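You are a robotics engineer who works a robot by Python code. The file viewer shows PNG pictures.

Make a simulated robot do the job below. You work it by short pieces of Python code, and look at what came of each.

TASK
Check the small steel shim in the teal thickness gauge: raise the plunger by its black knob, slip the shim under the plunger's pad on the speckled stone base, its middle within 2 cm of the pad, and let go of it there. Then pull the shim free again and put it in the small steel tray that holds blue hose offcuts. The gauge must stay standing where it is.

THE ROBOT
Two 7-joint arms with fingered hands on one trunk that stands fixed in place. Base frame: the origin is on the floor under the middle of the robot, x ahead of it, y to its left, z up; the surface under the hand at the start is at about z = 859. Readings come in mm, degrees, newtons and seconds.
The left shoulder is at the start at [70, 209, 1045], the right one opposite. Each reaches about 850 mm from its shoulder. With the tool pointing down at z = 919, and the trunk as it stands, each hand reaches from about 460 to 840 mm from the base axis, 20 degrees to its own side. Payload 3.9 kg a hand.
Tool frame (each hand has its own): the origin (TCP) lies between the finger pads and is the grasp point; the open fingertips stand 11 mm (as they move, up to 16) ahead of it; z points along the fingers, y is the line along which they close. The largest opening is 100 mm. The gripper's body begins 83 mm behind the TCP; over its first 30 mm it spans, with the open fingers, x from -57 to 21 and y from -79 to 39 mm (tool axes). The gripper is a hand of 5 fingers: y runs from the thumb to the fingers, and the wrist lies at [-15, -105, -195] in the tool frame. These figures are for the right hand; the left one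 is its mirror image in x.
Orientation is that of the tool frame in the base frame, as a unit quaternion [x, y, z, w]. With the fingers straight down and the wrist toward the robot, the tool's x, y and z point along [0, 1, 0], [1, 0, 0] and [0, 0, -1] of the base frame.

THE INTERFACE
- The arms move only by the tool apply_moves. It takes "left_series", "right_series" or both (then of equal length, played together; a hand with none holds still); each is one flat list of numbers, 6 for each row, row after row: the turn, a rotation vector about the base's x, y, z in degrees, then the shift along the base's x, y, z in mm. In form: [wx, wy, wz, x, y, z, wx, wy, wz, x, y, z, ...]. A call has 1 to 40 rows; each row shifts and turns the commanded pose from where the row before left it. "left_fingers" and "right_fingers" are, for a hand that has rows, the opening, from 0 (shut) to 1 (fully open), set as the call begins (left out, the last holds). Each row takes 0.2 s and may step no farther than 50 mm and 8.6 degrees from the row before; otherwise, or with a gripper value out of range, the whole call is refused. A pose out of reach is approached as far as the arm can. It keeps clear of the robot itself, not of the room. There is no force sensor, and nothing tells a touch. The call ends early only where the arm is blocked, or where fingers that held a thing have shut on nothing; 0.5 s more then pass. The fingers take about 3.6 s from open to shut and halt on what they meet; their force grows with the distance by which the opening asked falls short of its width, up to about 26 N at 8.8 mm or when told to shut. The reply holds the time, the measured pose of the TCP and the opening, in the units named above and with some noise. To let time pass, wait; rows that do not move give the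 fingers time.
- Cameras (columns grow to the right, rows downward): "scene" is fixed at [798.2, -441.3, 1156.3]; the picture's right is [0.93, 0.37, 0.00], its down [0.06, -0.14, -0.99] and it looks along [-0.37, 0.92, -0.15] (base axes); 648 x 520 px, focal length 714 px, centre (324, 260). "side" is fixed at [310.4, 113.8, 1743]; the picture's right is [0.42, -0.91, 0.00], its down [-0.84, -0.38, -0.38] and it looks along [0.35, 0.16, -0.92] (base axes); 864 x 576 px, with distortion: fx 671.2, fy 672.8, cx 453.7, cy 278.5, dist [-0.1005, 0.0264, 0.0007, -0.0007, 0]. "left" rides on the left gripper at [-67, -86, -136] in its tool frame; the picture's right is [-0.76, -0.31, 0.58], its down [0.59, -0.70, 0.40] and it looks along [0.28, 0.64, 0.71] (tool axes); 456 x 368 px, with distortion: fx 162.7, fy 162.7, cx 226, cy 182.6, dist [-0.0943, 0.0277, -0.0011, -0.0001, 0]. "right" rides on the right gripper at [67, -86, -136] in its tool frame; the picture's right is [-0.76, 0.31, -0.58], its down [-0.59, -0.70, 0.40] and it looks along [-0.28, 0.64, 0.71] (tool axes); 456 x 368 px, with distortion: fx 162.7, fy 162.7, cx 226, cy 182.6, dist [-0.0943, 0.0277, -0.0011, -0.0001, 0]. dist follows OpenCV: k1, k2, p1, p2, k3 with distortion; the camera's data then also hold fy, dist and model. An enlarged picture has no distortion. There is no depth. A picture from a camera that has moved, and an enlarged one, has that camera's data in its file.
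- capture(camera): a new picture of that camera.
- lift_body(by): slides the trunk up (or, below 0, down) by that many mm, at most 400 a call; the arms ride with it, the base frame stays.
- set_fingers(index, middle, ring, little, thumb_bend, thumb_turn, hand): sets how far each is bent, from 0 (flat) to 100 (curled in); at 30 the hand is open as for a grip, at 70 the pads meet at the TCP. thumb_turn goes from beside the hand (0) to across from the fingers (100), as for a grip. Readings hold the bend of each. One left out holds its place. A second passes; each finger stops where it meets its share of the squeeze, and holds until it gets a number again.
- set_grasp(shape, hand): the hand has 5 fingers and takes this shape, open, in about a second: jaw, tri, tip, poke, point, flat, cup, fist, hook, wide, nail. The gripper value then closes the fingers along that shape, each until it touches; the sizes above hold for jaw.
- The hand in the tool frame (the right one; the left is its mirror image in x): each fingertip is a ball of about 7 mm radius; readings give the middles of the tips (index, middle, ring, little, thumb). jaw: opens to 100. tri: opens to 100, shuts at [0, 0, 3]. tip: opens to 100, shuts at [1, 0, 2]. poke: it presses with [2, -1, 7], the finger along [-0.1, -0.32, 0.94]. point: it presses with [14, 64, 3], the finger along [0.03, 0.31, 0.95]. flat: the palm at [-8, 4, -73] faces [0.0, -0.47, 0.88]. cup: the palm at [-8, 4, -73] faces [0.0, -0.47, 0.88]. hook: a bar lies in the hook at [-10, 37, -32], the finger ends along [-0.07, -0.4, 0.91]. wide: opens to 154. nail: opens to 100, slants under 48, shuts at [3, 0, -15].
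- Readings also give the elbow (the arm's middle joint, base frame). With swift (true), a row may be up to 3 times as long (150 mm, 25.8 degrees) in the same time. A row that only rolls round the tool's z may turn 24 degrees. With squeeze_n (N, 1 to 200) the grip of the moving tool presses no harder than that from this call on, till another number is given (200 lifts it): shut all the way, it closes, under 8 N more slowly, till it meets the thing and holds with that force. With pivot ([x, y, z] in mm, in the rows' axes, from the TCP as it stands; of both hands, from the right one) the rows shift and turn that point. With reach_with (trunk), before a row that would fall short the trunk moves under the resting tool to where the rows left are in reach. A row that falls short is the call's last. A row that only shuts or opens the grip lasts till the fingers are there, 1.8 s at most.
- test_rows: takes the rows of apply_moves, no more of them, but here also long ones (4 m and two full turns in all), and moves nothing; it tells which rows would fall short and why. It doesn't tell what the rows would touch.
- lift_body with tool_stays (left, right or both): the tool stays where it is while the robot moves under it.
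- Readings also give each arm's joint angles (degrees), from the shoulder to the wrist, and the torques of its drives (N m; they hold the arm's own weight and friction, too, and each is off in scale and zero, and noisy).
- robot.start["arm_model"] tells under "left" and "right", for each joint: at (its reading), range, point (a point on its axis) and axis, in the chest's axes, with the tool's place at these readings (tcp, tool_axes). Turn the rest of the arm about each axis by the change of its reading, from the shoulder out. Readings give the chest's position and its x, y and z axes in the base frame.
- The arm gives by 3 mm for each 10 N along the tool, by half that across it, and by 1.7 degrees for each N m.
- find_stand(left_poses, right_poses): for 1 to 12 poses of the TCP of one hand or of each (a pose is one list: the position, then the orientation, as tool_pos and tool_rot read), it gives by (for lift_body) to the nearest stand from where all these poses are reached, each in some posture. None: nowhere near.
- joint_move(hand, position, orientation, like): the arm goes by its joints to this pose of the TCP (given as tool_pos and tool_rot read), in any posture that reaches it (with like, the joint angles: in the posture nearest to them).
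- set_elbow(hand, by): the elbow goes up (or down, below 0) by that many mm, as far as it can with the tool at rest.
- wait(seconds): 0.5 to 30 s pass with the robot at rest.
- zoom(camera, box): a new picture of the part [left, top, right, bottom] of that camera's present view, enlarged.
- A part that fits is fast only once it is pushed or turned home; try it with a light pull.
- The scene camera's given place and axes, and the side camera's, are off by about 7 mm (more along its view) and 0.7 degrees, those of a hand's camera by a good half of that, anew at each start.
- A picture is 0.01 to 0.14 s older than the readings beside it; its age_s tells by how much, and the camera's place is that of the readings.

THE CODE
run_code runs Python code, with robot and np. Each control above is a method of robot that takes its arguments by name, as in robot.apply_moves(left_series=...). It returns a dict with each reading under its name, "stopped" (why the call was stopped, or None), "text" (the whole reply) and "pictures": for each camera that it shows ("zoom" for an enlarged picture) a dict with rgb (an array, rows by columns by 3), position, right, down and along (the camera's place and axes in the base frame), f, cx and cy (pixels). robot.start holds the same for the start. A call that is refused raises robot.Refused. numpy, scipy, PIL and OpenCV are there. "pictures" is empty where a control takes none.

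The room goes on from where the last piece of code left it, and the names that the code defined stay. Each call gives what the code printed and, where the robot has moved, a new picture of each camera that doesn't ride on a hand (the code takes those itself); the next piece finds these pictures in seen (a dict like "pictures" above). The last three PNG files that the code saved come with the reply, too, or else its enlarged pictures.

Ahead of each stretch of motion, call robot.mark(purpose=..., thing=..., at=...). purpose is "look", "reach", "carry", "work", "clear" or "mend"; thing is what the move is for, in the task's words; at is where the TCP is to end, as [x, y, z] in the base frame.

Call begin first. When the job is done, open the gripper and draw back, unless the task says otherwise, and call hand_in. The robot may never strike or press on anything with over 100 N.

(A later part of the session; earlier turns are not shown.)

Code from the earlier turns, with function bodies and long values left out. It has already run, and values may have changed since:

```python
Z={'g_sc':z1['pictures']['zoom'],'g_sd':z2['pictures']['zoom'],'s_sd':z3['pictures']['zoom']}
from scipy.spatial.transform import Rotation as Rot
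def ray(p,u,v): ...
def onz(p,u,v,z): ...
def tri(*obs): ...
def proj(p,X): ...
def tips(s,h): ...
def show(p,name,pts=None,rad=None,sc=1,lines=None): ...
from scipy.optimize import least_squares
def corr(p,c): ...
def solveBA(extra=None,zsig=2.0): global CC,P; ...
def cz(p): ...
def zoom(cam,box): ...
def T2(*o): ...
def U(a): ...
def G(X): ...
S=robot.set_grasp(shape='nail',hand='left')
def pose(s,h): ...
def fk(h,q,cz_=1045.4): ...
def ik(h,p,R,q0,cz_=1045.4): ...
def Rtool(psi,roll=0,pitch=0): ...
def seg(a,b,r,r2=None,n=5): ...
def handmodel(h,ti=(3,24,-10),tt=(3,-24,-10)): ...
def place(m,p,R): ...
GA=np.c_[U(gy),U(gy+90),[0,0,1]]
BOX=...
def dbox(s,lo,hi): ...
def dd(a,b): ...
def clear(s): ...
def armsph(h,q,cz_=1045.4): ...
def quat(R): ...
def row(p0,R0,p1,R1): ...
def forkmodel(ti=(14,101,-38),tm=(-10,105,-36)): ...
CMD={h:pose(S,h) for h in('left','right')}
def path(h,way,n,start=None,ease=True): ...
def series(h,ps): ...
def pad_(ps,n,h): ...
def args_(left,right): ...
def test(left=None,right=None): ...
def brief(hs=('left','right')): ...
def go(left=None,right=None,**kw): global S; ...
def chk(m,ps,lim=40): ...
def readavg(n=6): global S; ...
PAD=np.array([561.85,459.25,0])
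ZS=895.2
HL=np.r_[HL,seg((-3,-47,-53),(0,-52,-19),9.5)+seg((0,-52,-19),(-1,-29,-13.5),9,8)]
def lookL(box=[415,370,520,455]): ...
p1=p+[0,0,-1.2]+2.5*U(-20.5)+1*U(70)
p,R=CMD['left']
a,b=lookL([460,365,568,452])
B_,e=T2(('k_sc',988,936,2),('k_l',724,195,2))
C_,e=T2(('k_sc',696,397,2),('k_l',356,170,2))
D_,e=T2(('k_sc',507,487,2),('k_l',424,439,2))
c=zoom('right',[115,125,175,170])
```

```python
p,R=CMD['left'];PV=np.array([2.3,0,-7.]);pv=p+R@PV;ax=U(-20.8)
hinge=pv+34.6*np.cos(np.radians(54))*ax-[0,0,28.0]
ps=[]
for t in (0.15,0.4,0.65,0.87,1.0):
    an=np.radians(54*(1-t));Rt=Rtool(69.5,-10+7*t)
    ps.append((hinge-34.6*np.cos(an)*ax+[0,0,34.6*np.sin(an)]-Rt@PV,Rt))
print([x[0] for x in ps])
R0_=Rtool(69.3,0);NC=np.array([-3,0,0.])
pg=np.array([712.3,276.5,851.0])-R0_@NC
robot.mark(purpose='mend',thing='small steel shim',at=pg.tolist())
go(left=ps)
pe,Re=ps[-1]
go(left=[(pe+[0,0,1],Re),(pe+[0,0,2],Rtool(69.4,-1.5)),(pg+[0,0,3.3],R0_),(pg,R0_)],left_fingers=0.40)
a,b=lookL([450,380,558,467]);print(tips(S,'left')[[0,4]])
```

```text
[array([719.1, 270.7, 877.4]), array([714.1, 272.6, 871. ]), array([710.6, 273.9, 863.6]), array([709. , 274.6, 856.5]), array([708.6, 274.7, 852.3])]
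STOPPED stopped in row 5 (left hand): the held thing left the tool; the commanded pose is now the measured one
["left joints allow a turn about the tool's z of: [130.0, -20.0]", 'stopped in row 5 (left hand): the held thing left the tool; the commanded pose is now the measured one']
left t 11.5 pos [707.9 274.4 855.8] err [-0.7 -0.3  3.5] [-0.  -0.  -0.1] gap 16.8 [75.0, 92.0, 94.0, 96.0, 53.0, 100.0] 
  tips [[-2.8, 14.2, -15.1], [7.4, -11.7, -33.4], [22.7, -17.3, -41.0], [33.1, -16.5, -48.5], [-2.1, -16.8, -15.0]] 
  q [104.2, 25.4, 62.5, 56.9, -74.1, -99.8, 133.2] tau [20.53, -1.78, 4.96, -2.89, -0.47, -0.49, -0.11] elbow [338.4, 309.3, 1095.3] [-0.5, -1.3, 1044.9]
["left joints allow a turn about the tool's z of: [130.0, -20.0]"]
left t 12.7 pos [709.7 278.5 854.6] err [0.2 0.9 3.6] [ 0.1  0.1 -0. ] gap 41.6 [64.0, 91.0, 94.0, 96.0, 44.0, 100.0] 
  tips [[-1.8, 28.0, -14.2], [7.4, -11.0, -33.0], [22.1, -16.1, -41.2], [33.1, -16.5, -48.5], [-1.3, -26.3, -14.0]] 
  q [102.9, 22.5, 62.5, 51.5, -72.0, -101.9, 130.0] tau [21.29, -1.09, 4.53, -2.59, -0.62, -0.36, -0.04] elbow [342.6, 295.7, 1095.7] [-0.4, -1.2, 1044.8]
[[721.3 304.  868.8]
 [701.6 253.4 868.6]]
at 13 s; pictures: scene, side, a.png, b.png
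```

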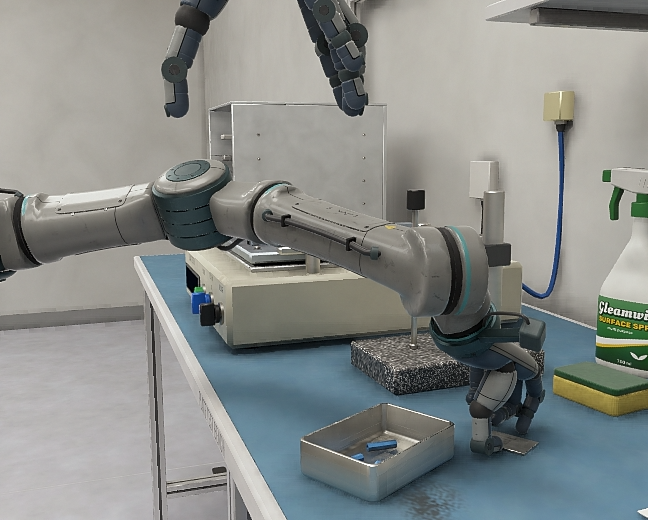

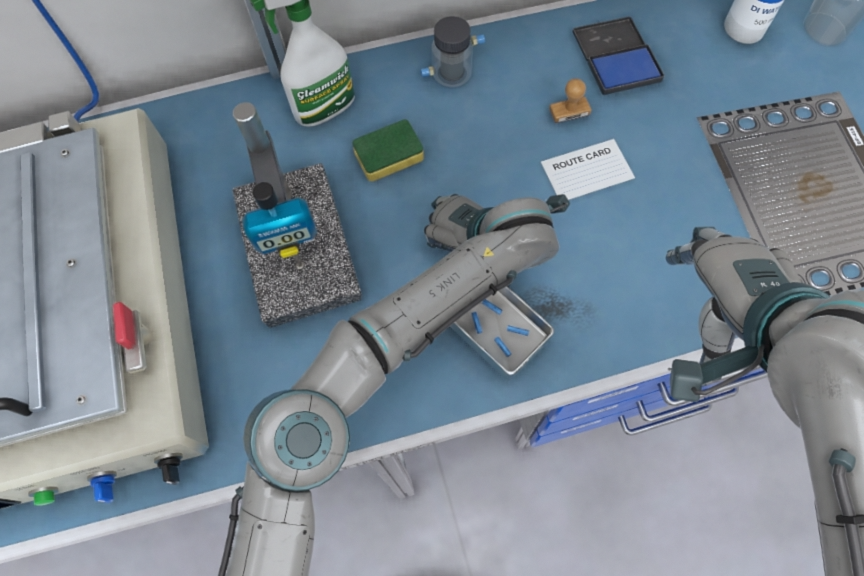

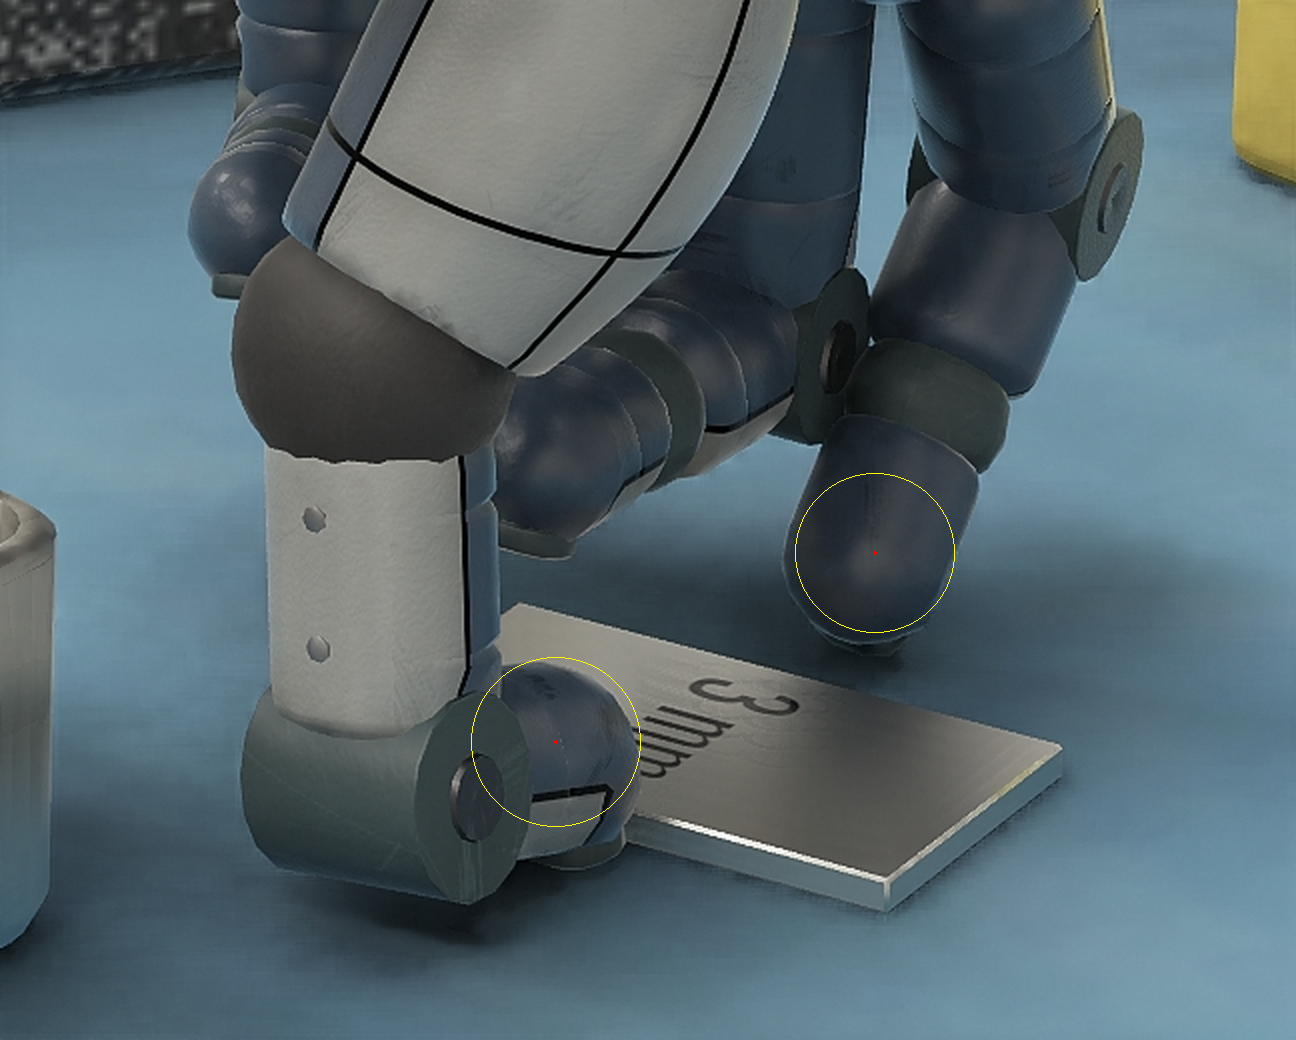

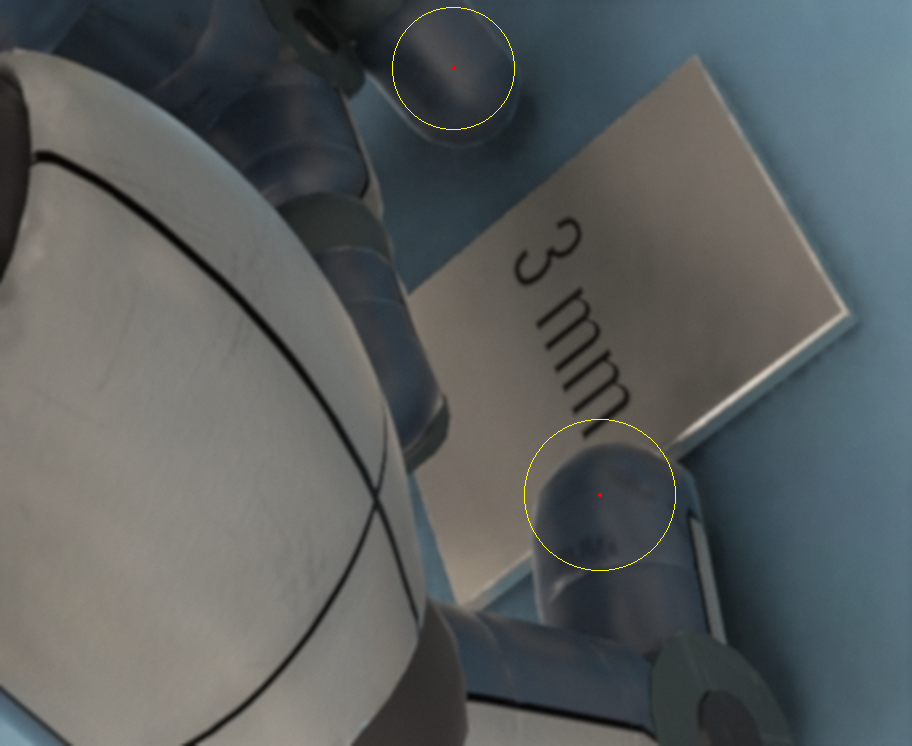

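```python
CMD['left']=(CMD['left'][0]+[-0.7,-0.3,3.5],CMD['left'][1])
_go=go
def go(left=None,right=None,**kw):
    _go(left,right,**kw)
    if S['stopped']:
        for h,ps in(('left',left),('right',right)):
            if ps is not None: CMD[h]=pose(S,h)
    return not S['stopped']
Z['k_sc'],Z['k_l']=a,b
def shim_from(p,obs,z,s=2):
    # obs: {'A':(u,v),...}; fits the rectangle on the plane z
    loc={'A':(25,-17.25),'B':(25,17.25),'C':(-25,17.25),'D':(-25,-17.25)};p=cz(p)
    X0=np.mean([onz(p,u/s,v/s,z) for u,v in obs.values()],0)
    def f(x): return np.concatenate([proj(p,np.r_[x[:2],z]+loc[k][0]*U(x[2])+loc[k][1]*U(x[2]+90))[0]*s-uv for k,uv in obs.items()])
    r=least_squares(f,[X0[0],X0[1],-15]);return r.x,np.abs(r.fun).max()
print(shim_from(a,{'A':(886,880),'B':(1062,745),'C':(519,603)},863.1))
print(shim_from(b,{'A':(847,313),'B':(696,56),'D':(462,611)},863.1))
print(T2(('k_sc',886,880,2),('k_l',847,313,2)),T2(('k_sc',1062,745,2),('k_l',696,56,2)))
pL,RL=pose(S,'left');print(pL+RL@NC)
```

```text
(array([710.6, 271.9, -17.7]), np.float64(1.6182057619951138))
(array([710.1, 271.2, -16.8]), np.float64(1.8063222614232473))
(array([729.1, 247.3, 863.4]), array([0.1, 0.1])) (array([739.4, 280.6, 863.2]), array([0.2, 0.2]))
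[712.5 277.4 854.6]
at 13 s; pictures: none, as the robot has not moved
```

```python
R=Rtool(72.7,0);p0=CMD['left'][0];d=np.array([710.4,271.6,0])-R@NC-pL;d[2]=0
p1=p0+d;p2=p1.copy();p2[2]=851.3
robot.mark(purpose='mend',thing='small steel shim',at=p2.tolist())
go(left=[(p1+[0,0,0.8],R),(p2,R)])
ok=go(left=[(p2,R)],left_fingers=0.0,squeeze_n=5)
if ok and 24<S['left_finger_gap']<36:
    PICKZ=S['left_tool_pos'][2]
    robot.mark(purpose='carry',thing='small steel shim',at=[503,465,888])
    go(left=[(p2+[0,0,z],R) for z in (5,13,21)])
a,b=lookL([450,370,558,457]);print(tips(S,'left')[[0,4]])
```

```text
["left joints allow a turn about the tool's z of: [130.0, -10.0]"]
left t 13.6 pos [708.1 273.3 854.8] err [1.5 2.  3.5] [ 0.1 -0.  -0.3] gap 40.9 [64.0, 91.0, 94.0, 96.0, 44.0, 100.0] 
  tips [[-2.1, 27.0, -13.3], [7.4, -11.0, -33.0], [22.1, -16.1, -41.2], [33.1, -16.5, -48.5], [-1.7, -27.0, -14.1]] 
  q [102.5, 20.6, 61.9, 49.1, -69.8, -103.9, 133.0] tau [19.15, -1.14, 3.74, -1.61, 0.02, -0.32, -0.12] elbow [345.0, 284.2, 1092.2] [-1.0, -1.2, 1044.9]
["left joints allow a turn about the tool's z of: [130.0, -10.0]"]
left t 15.3 pos [707.  274.1 853. ] err [0.4 2.8 1.7] [ 0.4 -0.3 -0.2] gap 29.6 [71.0, 97.0, 98.0, 100.0, 47.0, 100.0] 
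  tips [[-3.3, 21.2, -15.1], [7.3, -15.0, -40.7], [22.9, -18.3, -47.6], [31.3, -18.1, -57.0], [-1.5, -21.9, -15.4]] 
  q [102.5, 20.7, 61.8, 49.3, -70.0, -104.0, 133.2] tau [19.23, -2.75, 4.73, -1.74, 0.24, 0.14, -0.13] elbow [345.9, 286.0, 1088.2] [-1.0, -1.1, 1044.8]
["left joints allow a turn about the tool's z of: [130.0, -10.0]"]
left t 16.4 pos [708.2 270.6 872.2] err [ 1.6 -0.7 -0.1] [ 0.1 -0.  -0.4] gap 28.3 [71.0, 100.0, 100.0, 100.0, 47.0, 100.0] 
  tips [[-2.7, 21.2, -14.0], [8.2, -15.6, -45.3], [23.1, -18.9, -52.0], [32.3, -16.3, -59.9], [-1.5, -21.9, -15.4]] 
  q [104.5, 20.5, 61.7, 49.4, -67.9, -105.7, 133.0] tau [22.58, -1.11, 4.6, -2.92, -0.66, -0.59, -0.07] elbow [343.7, 286.5, 1102.8] [-0.2, -1.1, 1044.8]
[[717.2 289.9 886.2]
 [703.  249.3 887.6]]
at 16 s; pictures: scene, side, a.png, b.png
```

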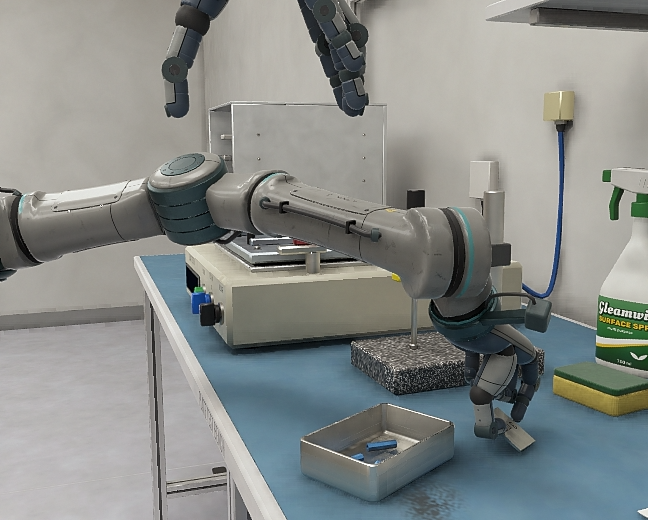

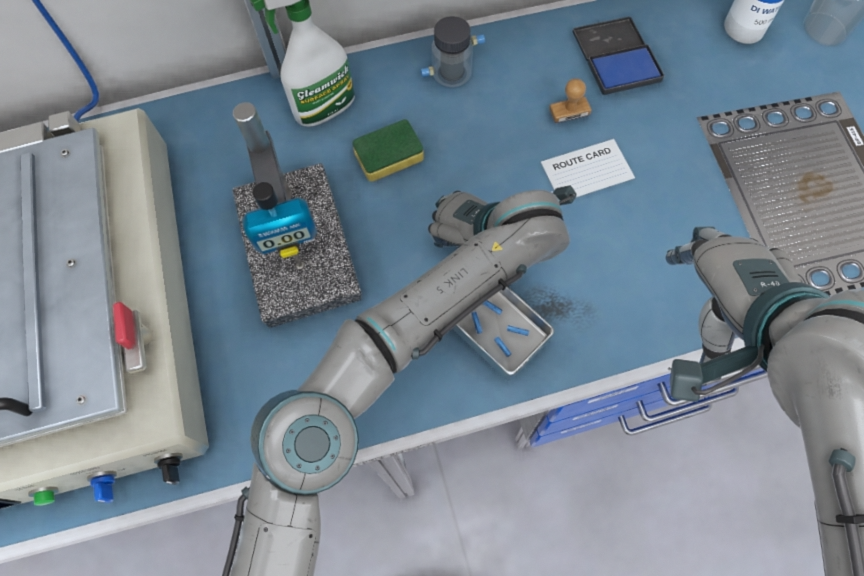

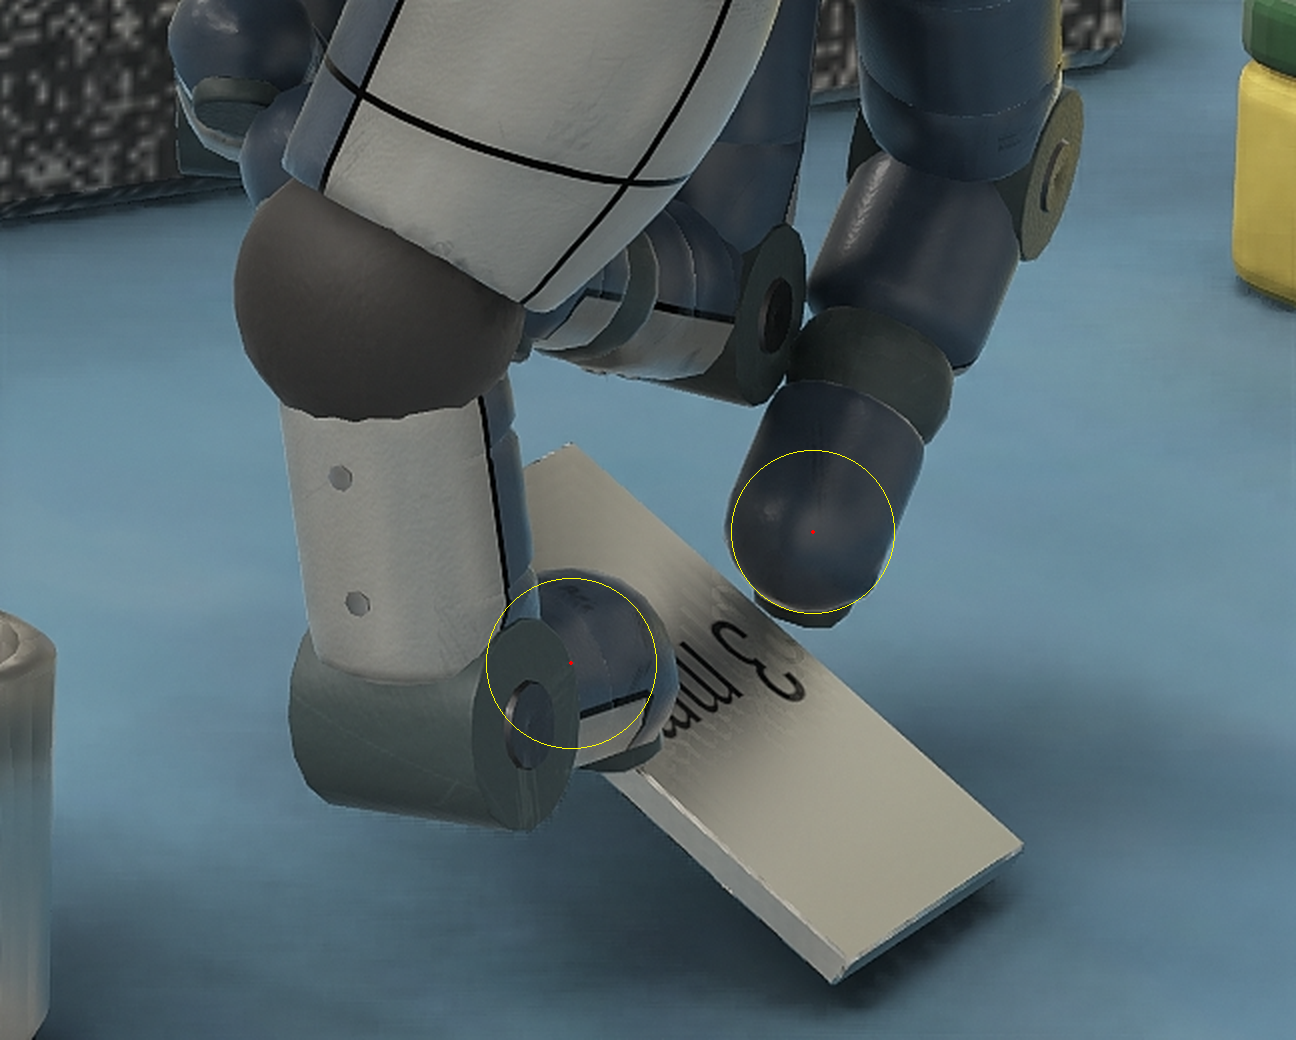

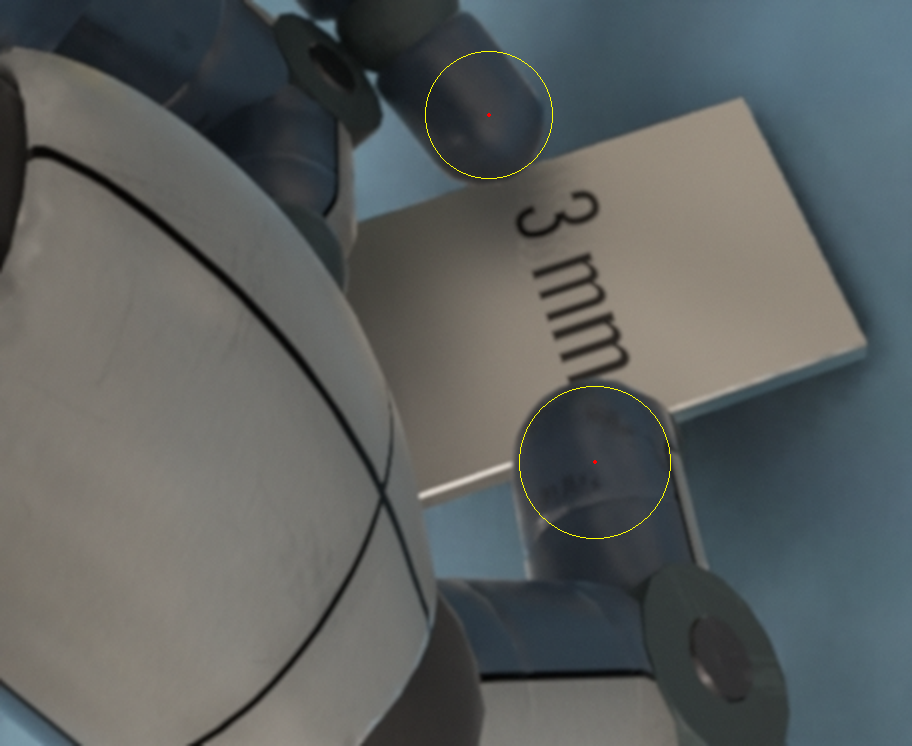

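```python
Z['k_sc'],Z['k_l']=a,b
LOC={'A':(25,-17.25,0),'B':(25,17.25,0),'C':(-25,17.25,0),'D':(-25,-17.25,0)}
def shim6(obs,x0):
    def Rm(x): return Rot.from_euler('ZYX',x[3:],degrees=True).as_matrix()
    def f(x): return np.concatenate([(proj(cz(p),x[:3]+Rm(x)@LOC[k])[0]*s-[u,v])/10 for p,k,u,v,s in obs])
    r=least_squares(f,x0);return r.x,Rm(r.x),np.abs(r.fun).max()
x,Rs,e=shim6([(a,'A',846,968,2),(a,'B',1022,847,2),(a,'C',572,443,2),(b,'A',865,341,2),(b,'B',742,97,2)],[710,271,877,-17,39,0])
print(x,e,[x[:3]+Rs@(np.array(LOC[k])-[0,0,3]) for k in 'AB'])
print('balls in shim frame',(tips(S,'left')[[0,4]]-x[:3])@Rs)
HLc=handmodel('left',(3,21.5,-15),(2,-22,-15));HLc[:8,0]-=2
for th in (14,18,22):
 for psi in (75,85):
  out=[]
  for ca,cb in [(-36,30),(-37,38),(-36,44)]:
    R=Rtool(psi,-th);ax=U(psi-90);cen=PAD+GA@[ca,cb,ZS];low=cen+25*ax
    pv=low-30*np.cos(np.radians(62))*ax+[0,0,30];s=place(HLc,pv-R@PV,R)
    out.append((round(dbox(s,*BOX['head'])),round(dbox(s,*BOX['btn']))))
  print(th,psi,out)
```

```text
[710.7 272.3 877.1 -19.1  31.   -2.2] 0.3233825875152661 [array([724.1, 249.3, 862.3]), array([734.7, 282.1, 861.1])]
balls in shim frame [[ -4.3  18.4   8.8]
 [ -5.2 -24.7   8.1]]
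14 75 [(-13, 7), (-5, 14), (0, 19)]
14 85 [(-10, 7), (-2, 14), (2, 15)]
18 75 [(-8, 12), (0, 19), (5, 24)]
18 85 [(-5, 11), (3, 19), (7, 19)]
22 75 [(-3, 17), (5, 24), (10, 28)]
22 85 [(0, 16), (8, 23), (13, 23)]
at 16 s; pictures: none, as the robot has not moved
```

```python
p0,R0_=CMD['left'];Rf=Rtool(80,-17)
w1=(np.array([680,282,908.]),Rtool(73,-3));w2=(PAD+GA@[-85,-75,922],Rtool(76,-10));w3=(PAD+GA@[-85,0,924],Rtool(79,-16));w4=(PAD+GA@[-52,46,923],Rf)
ps=path('left',[w1,w2,w3,w4],16);chk(HLc,ps)
print(np.array([x[0] for x in ps]))
if test(left=ps):
    robot.mark(purpose='carry',thing='small steel shim',at=[503,463,889])
    go(left=ps)
    a,b=lookL([320,280,428,367]);print(tips(S,'left')[[0,4]])
```

```text
{'head': np.float64(23.9), 'btn': np.float64(25.5), 'stone': np.float64(34.1), 'tray': np.float64(19.1)}
[[702.6 272.7 879.8]
 [695.7 275.4 892.2]
 [685.5 279.6 904.9]
 [671.2 285.7 910.3]
 [651.6 293.9 913.9]
 [627.5 304.3 916.8]
 [600.9 316.6 919.1]
 [574.5 330.6 920.7]
 [551.2 345.6 921.9]
 [529.6 362.3 923. ]
 [510.6 380.7 923.7]
 [499.8 399.6 924. ]
 [495.9 418.2 923.9]
 [493.6 435.4 923.6]
 [492.6 449.2 923.3]
 [492.4 457.9 923. ]]
['every row is in reach']
["left joints allow a turn about the tool's z of: [330.0, -20.0]"]
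left t 20.0 pos [494.  458.6 921.2] err [ 1.6  0.7 -1.8] [-0.  -0.2 -0.1] gap 27.9 [71.0, 100.0, 100.0, 100.0, 47.0, 100.0] 
  tips [[-2.2, 20.5, -14.6], [8.2, -15.6, -45.3], [23.2, -19.0, -52.9], [32.3, -16.3, -59.9], [-1.5, -21.9, -15.4]] 
  q [137.0, 90.7, 53.3, 118.3, -87.0, -116.6, 147.7] tau [9.74, -9.39, 7.77, -0.41, -0.83, -0.32, -0.05] elbow [96.4, 495.8, 1047.5] [-0.5, -1.0, 1044.8]
[[495.4 479.2 935.8]
 [487.1 437.6 936.3]]
at 20 s; pictures: scene, side, a.png, b.png
```

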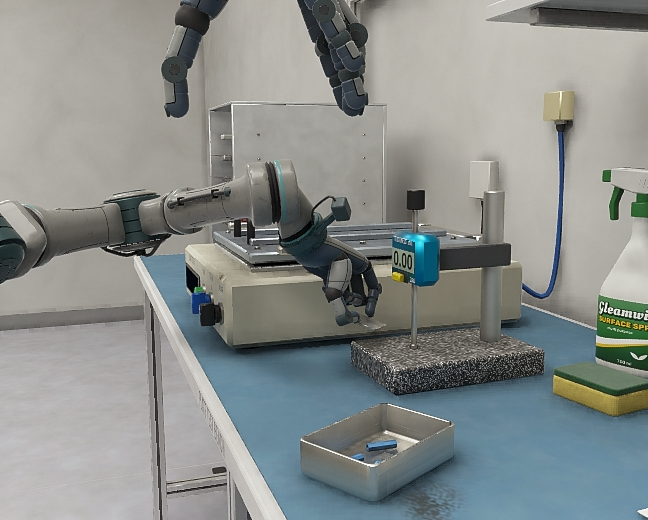

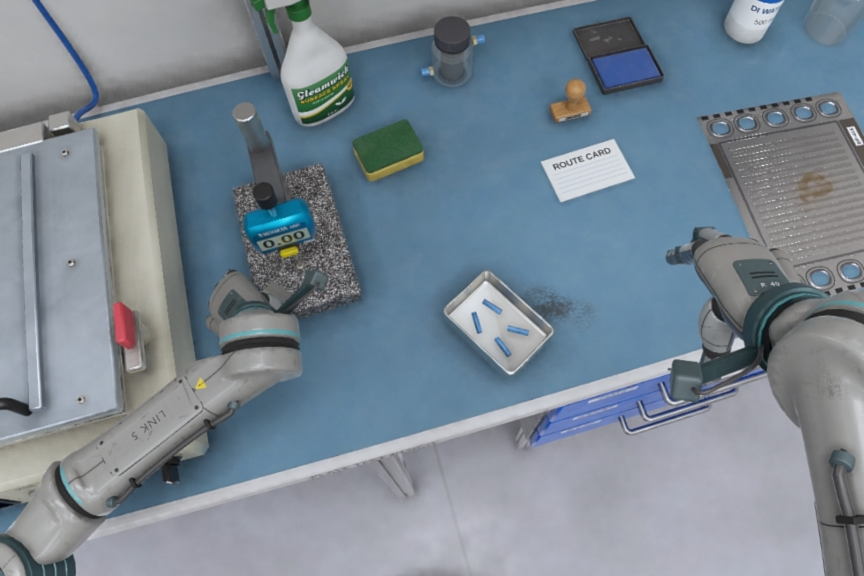

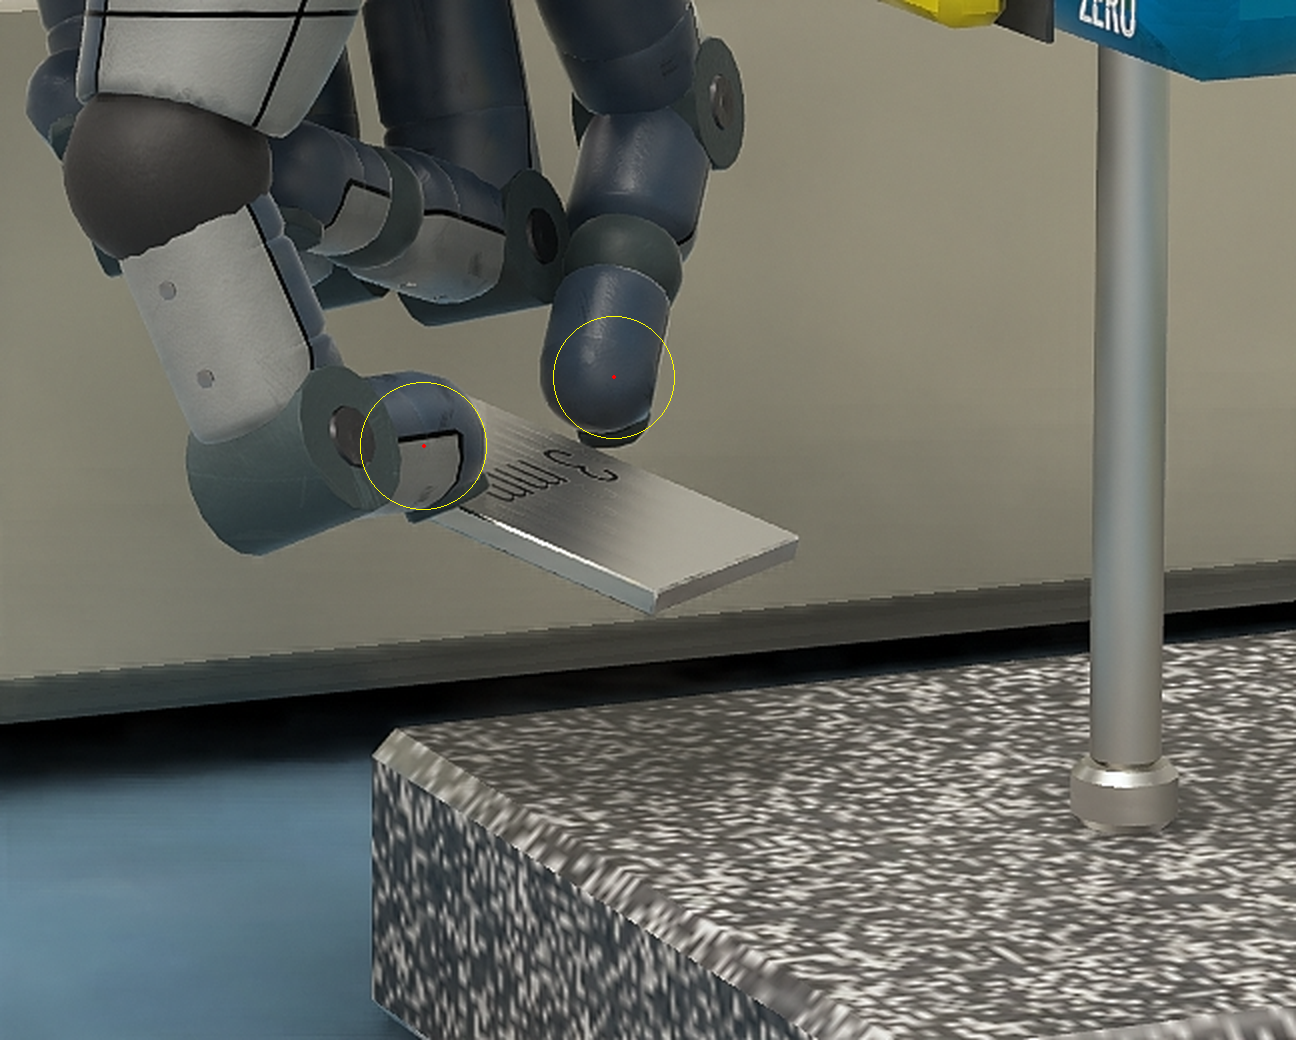

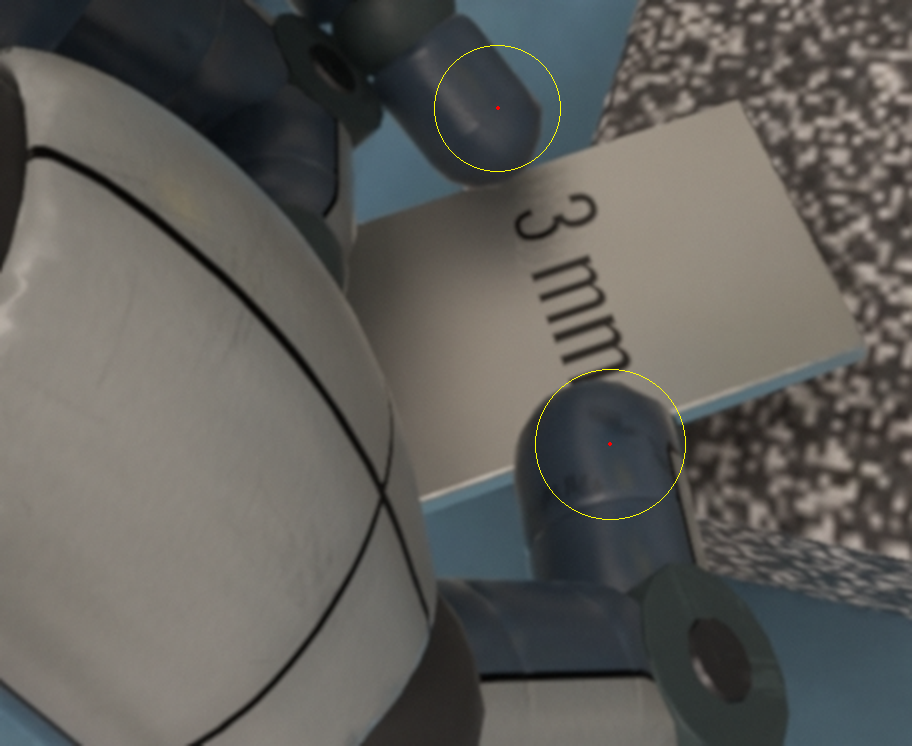

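```python
x,Rs,e=shim6([(a,'A',656,594,2),(a,'B',798,537,2),(b,'A',863,344,2),(b,'B',739,100,2)],[495,458,927,-11,14,0])
print(x,e)
Rf=Rtool(80,-20);pf=PAD+GA@[-37,35,889.8]
ps=path('left',[(PAD+GA@[-41,38,903],Rf),(pf,Rf)],6);chk(HLc,ps);chk(HL,[ps[-1]])
q,e=ik('left',pf,Rf,np.array(S['left_joint angles']));print(q,{k:round(v) for k,v in clear(armsph('left',q)).items() if v<60})
if test(left=ps):
    robot.mark(purpose='carry',thing='small steel shim',at=pf.tolist())
    ok=go(left=ps)
    p,R=CMD['left']
    robot.mark(purpose='clear',thing='small steel shim',at=(pf+[0,0,3]).tolist())
    go(left=[(p+[0,0,0.7],R),(p+[0,0,1.8],R),(p+[0,0,3],R)],left_fingers=0.42)
    a,b=lookL([330,295,438,382]);print(tips(S,'left')[[0,4]])
```

```text
[492.7 459.3 913.8  -9.4 -16.6  -1.7] 0.5290277822502389
{'head': np.float64(19.0), 'btn': np.float64(32.8), 'stone': np.float64(1.4)}
{'head': np.float64(19.4), 'btn': np.float64(32.8), 'stone': np.float64(-0.4)}
[ 133.7   89.9   50.   116.9  -95.6 -106.1  147.1] {'mach': 42, 'plate': 54}
['every row is in reach']
["left joints allow a turn about the tool's z of: [320.0, -20.0]"]
left t 21.4 pos [510.3 461.3 890.6] err [-0.6  1.3  0.8] [-0.1  0.1 -0. ] gap 27.9 [71.0, 100.0, 100.0, 100.0, 47.0, 100.0] 
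  tips [[-2.2, 20.5, -14.6], [8.2, -15.6, -45.3], [23.2, -19.0, -52.9], [32.3, -16.3, -59.9], [-1.5, -21.9, -15.4]] 
  q [134.1, 89.9, 50.0, 116.6, -95.2, -106.3, 146.7] tau [9.84, -8.93, 7.71, 0.5, -0.53, -0.37, -0.04] elbow [99.1, 497.1, 1048.1] [-0.5, -1.2, 1044.8]
["left joints allow a turn about the tool's z of: [320.0, -20.0]"]
left t 22.9 pos [510.6 460.5 892.2] err [-0.3  0.5 -0.6] [-0.2  0.1 -0.1] gap 42.6 [63.0, 91.0, 94.0, 96.0, 43.0, 100.0] 
  tips [[-0.9, 29.2, -14.5], [9.4, -12.0, -33.5], [24.7, -17.4, -40.7], [32.6, -16.8, -48.6], [-1.3, -27.9, -14.3]] 
  q [134.2, 89.9, 50.1, 116.6, -94.8, -106.6, 146.7] tau [10.79, -9.2, 8.27, -0.1, -0.71, -0.41, -0.06] elbow [99.1, 497.1, 1048.1] [-0.4, -1.1, 1044.7]
[[511.7 490.  906. ]
 [502.1 433.7 906.2]]
at 23 s; pictures: scene, side, a.png, b.png
```

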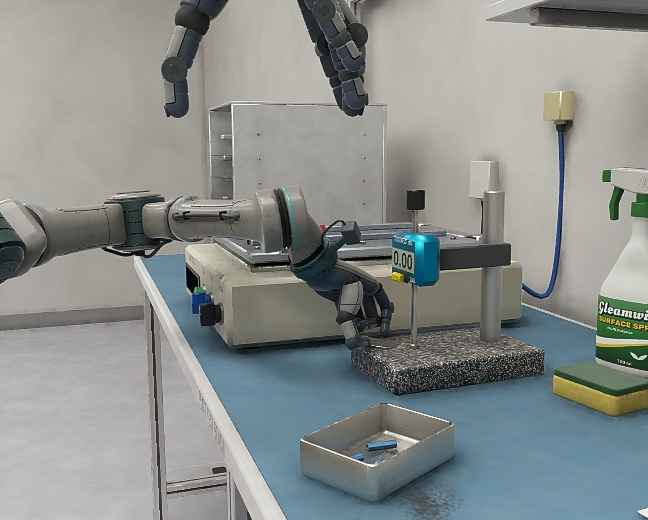

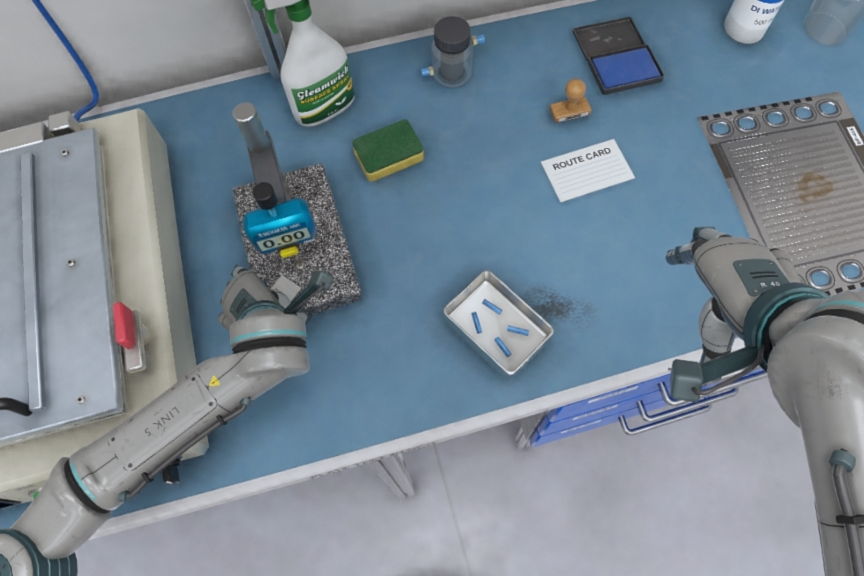

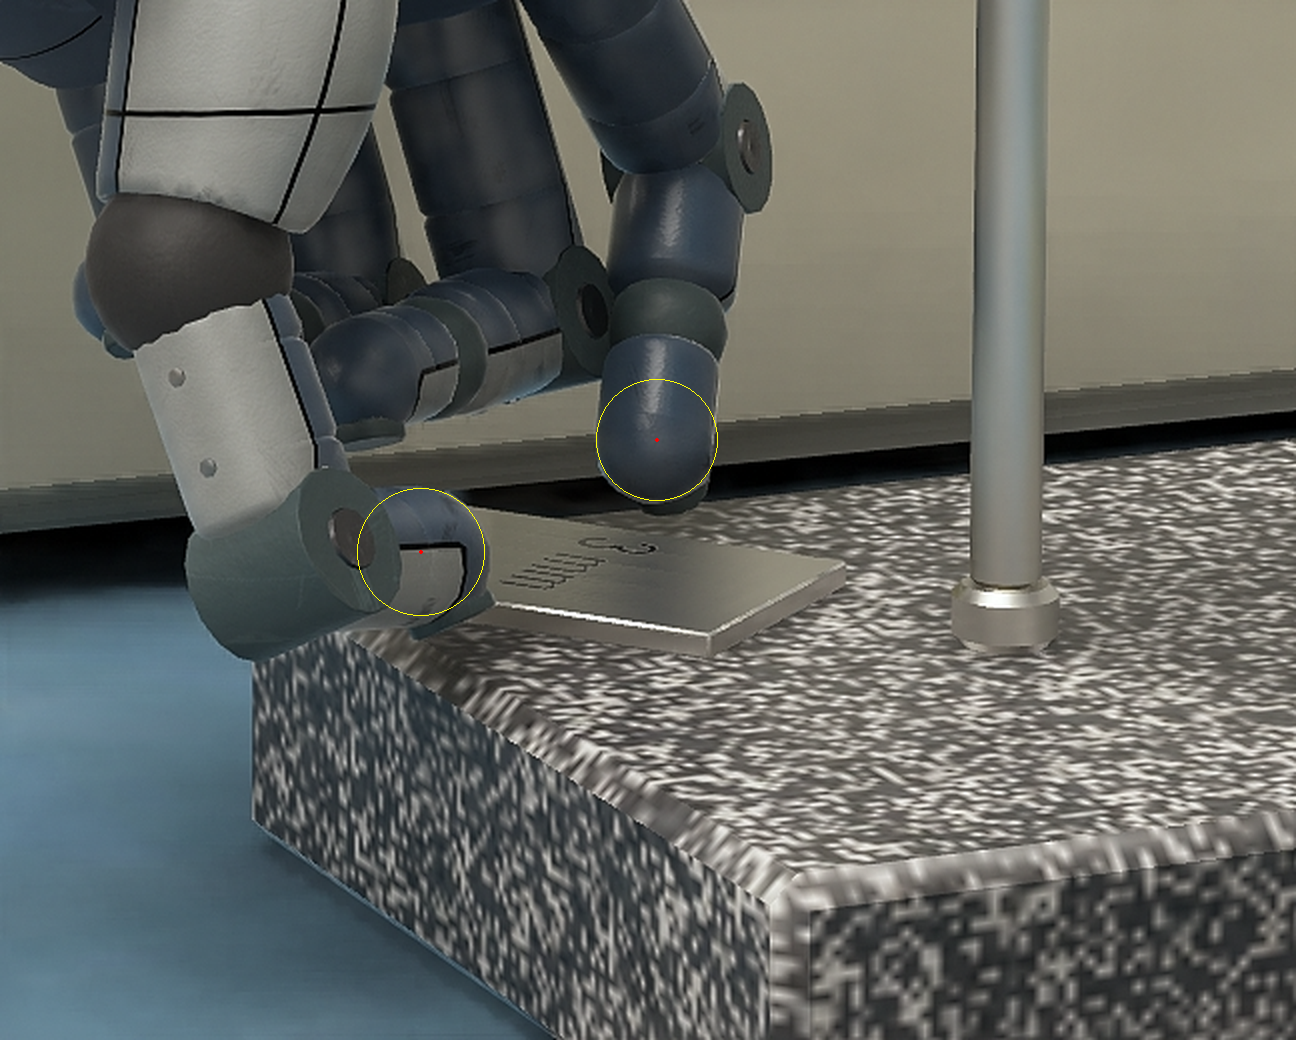

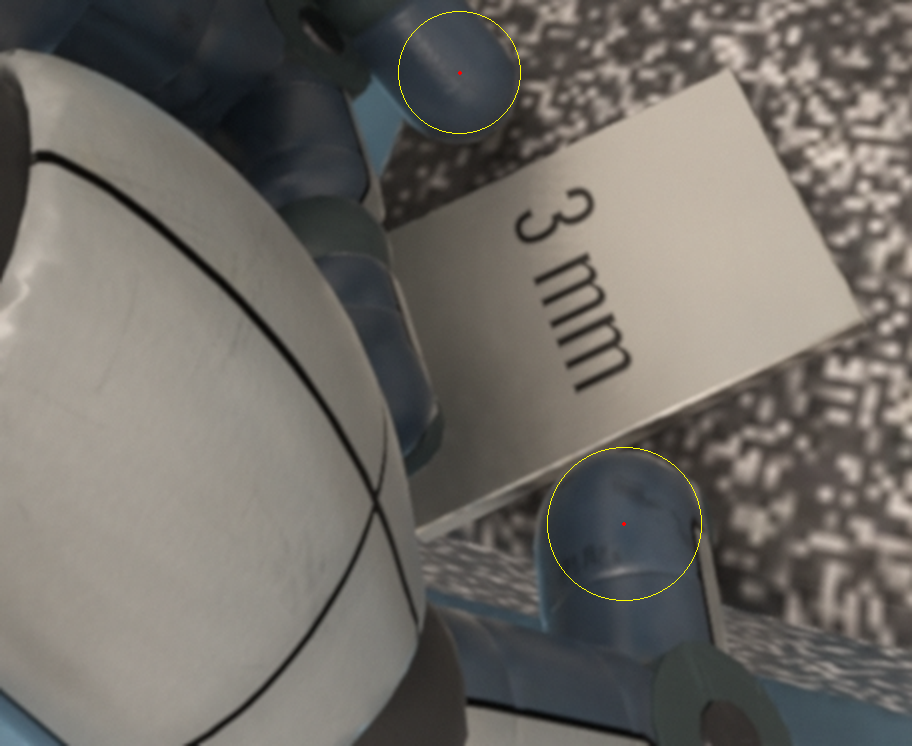

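```python
Z['k_sc'],Z['k_l']=a,b
print(T2(('k_sc',710,633,2),('k_l',862,315,2)),T2(('k_sc',845,561,2),('k_l',728,69,2)))
robot.mark(purpose='reach',thing='small steel shim',at=[500,385,865])
S=robot.set_fingers(index=16,middle=0,ring=0,little=0,thumb_bend=0,thumb_turn=0,hand='right')
brief(['right'])
p=zoom('scene',[130,0,450,130]);show(cz(p),'a.png',tips(S,'right'),7,2)
p=zoom('side',[580,150,820,380]);show(cz(p),'b.png',tips(S,'right'),7,1)
```

```text
(array([532.7, 441.7, 897.7]), array([0.3, 0.3])) (array([538. , 476.2, 897.4]), array([0.4, 0.4]))
right t 24.2 pos [ 581.6    0.7 1188.2] err [ 0.2  0.8 -0.7] [0. 0. 0.] gap 132.3 [16.0, 3.0, 9.0, 4.0, 9.0, 83.0] 
  tips [[9.3, 73.8, -9.5], [-11.7, 98.9, -19.3], [-30.9, 84.0, -16.1], [-51.4, 70.5, -34.9], [36.4, -69.2, -7.0]] 
  q [159.0, 1.9, 30.7, 63.9, 8.0, -72.4, 19.9] tau [12.37, 2.57, 1.22, -7.98, -0.13, 0.45, 0.29] elbow [196.8, -201.5, 1303.6] [-0.4, -1.1, 1044.7]
at 24 s; pictures: scene, side, a.png, b.png
```

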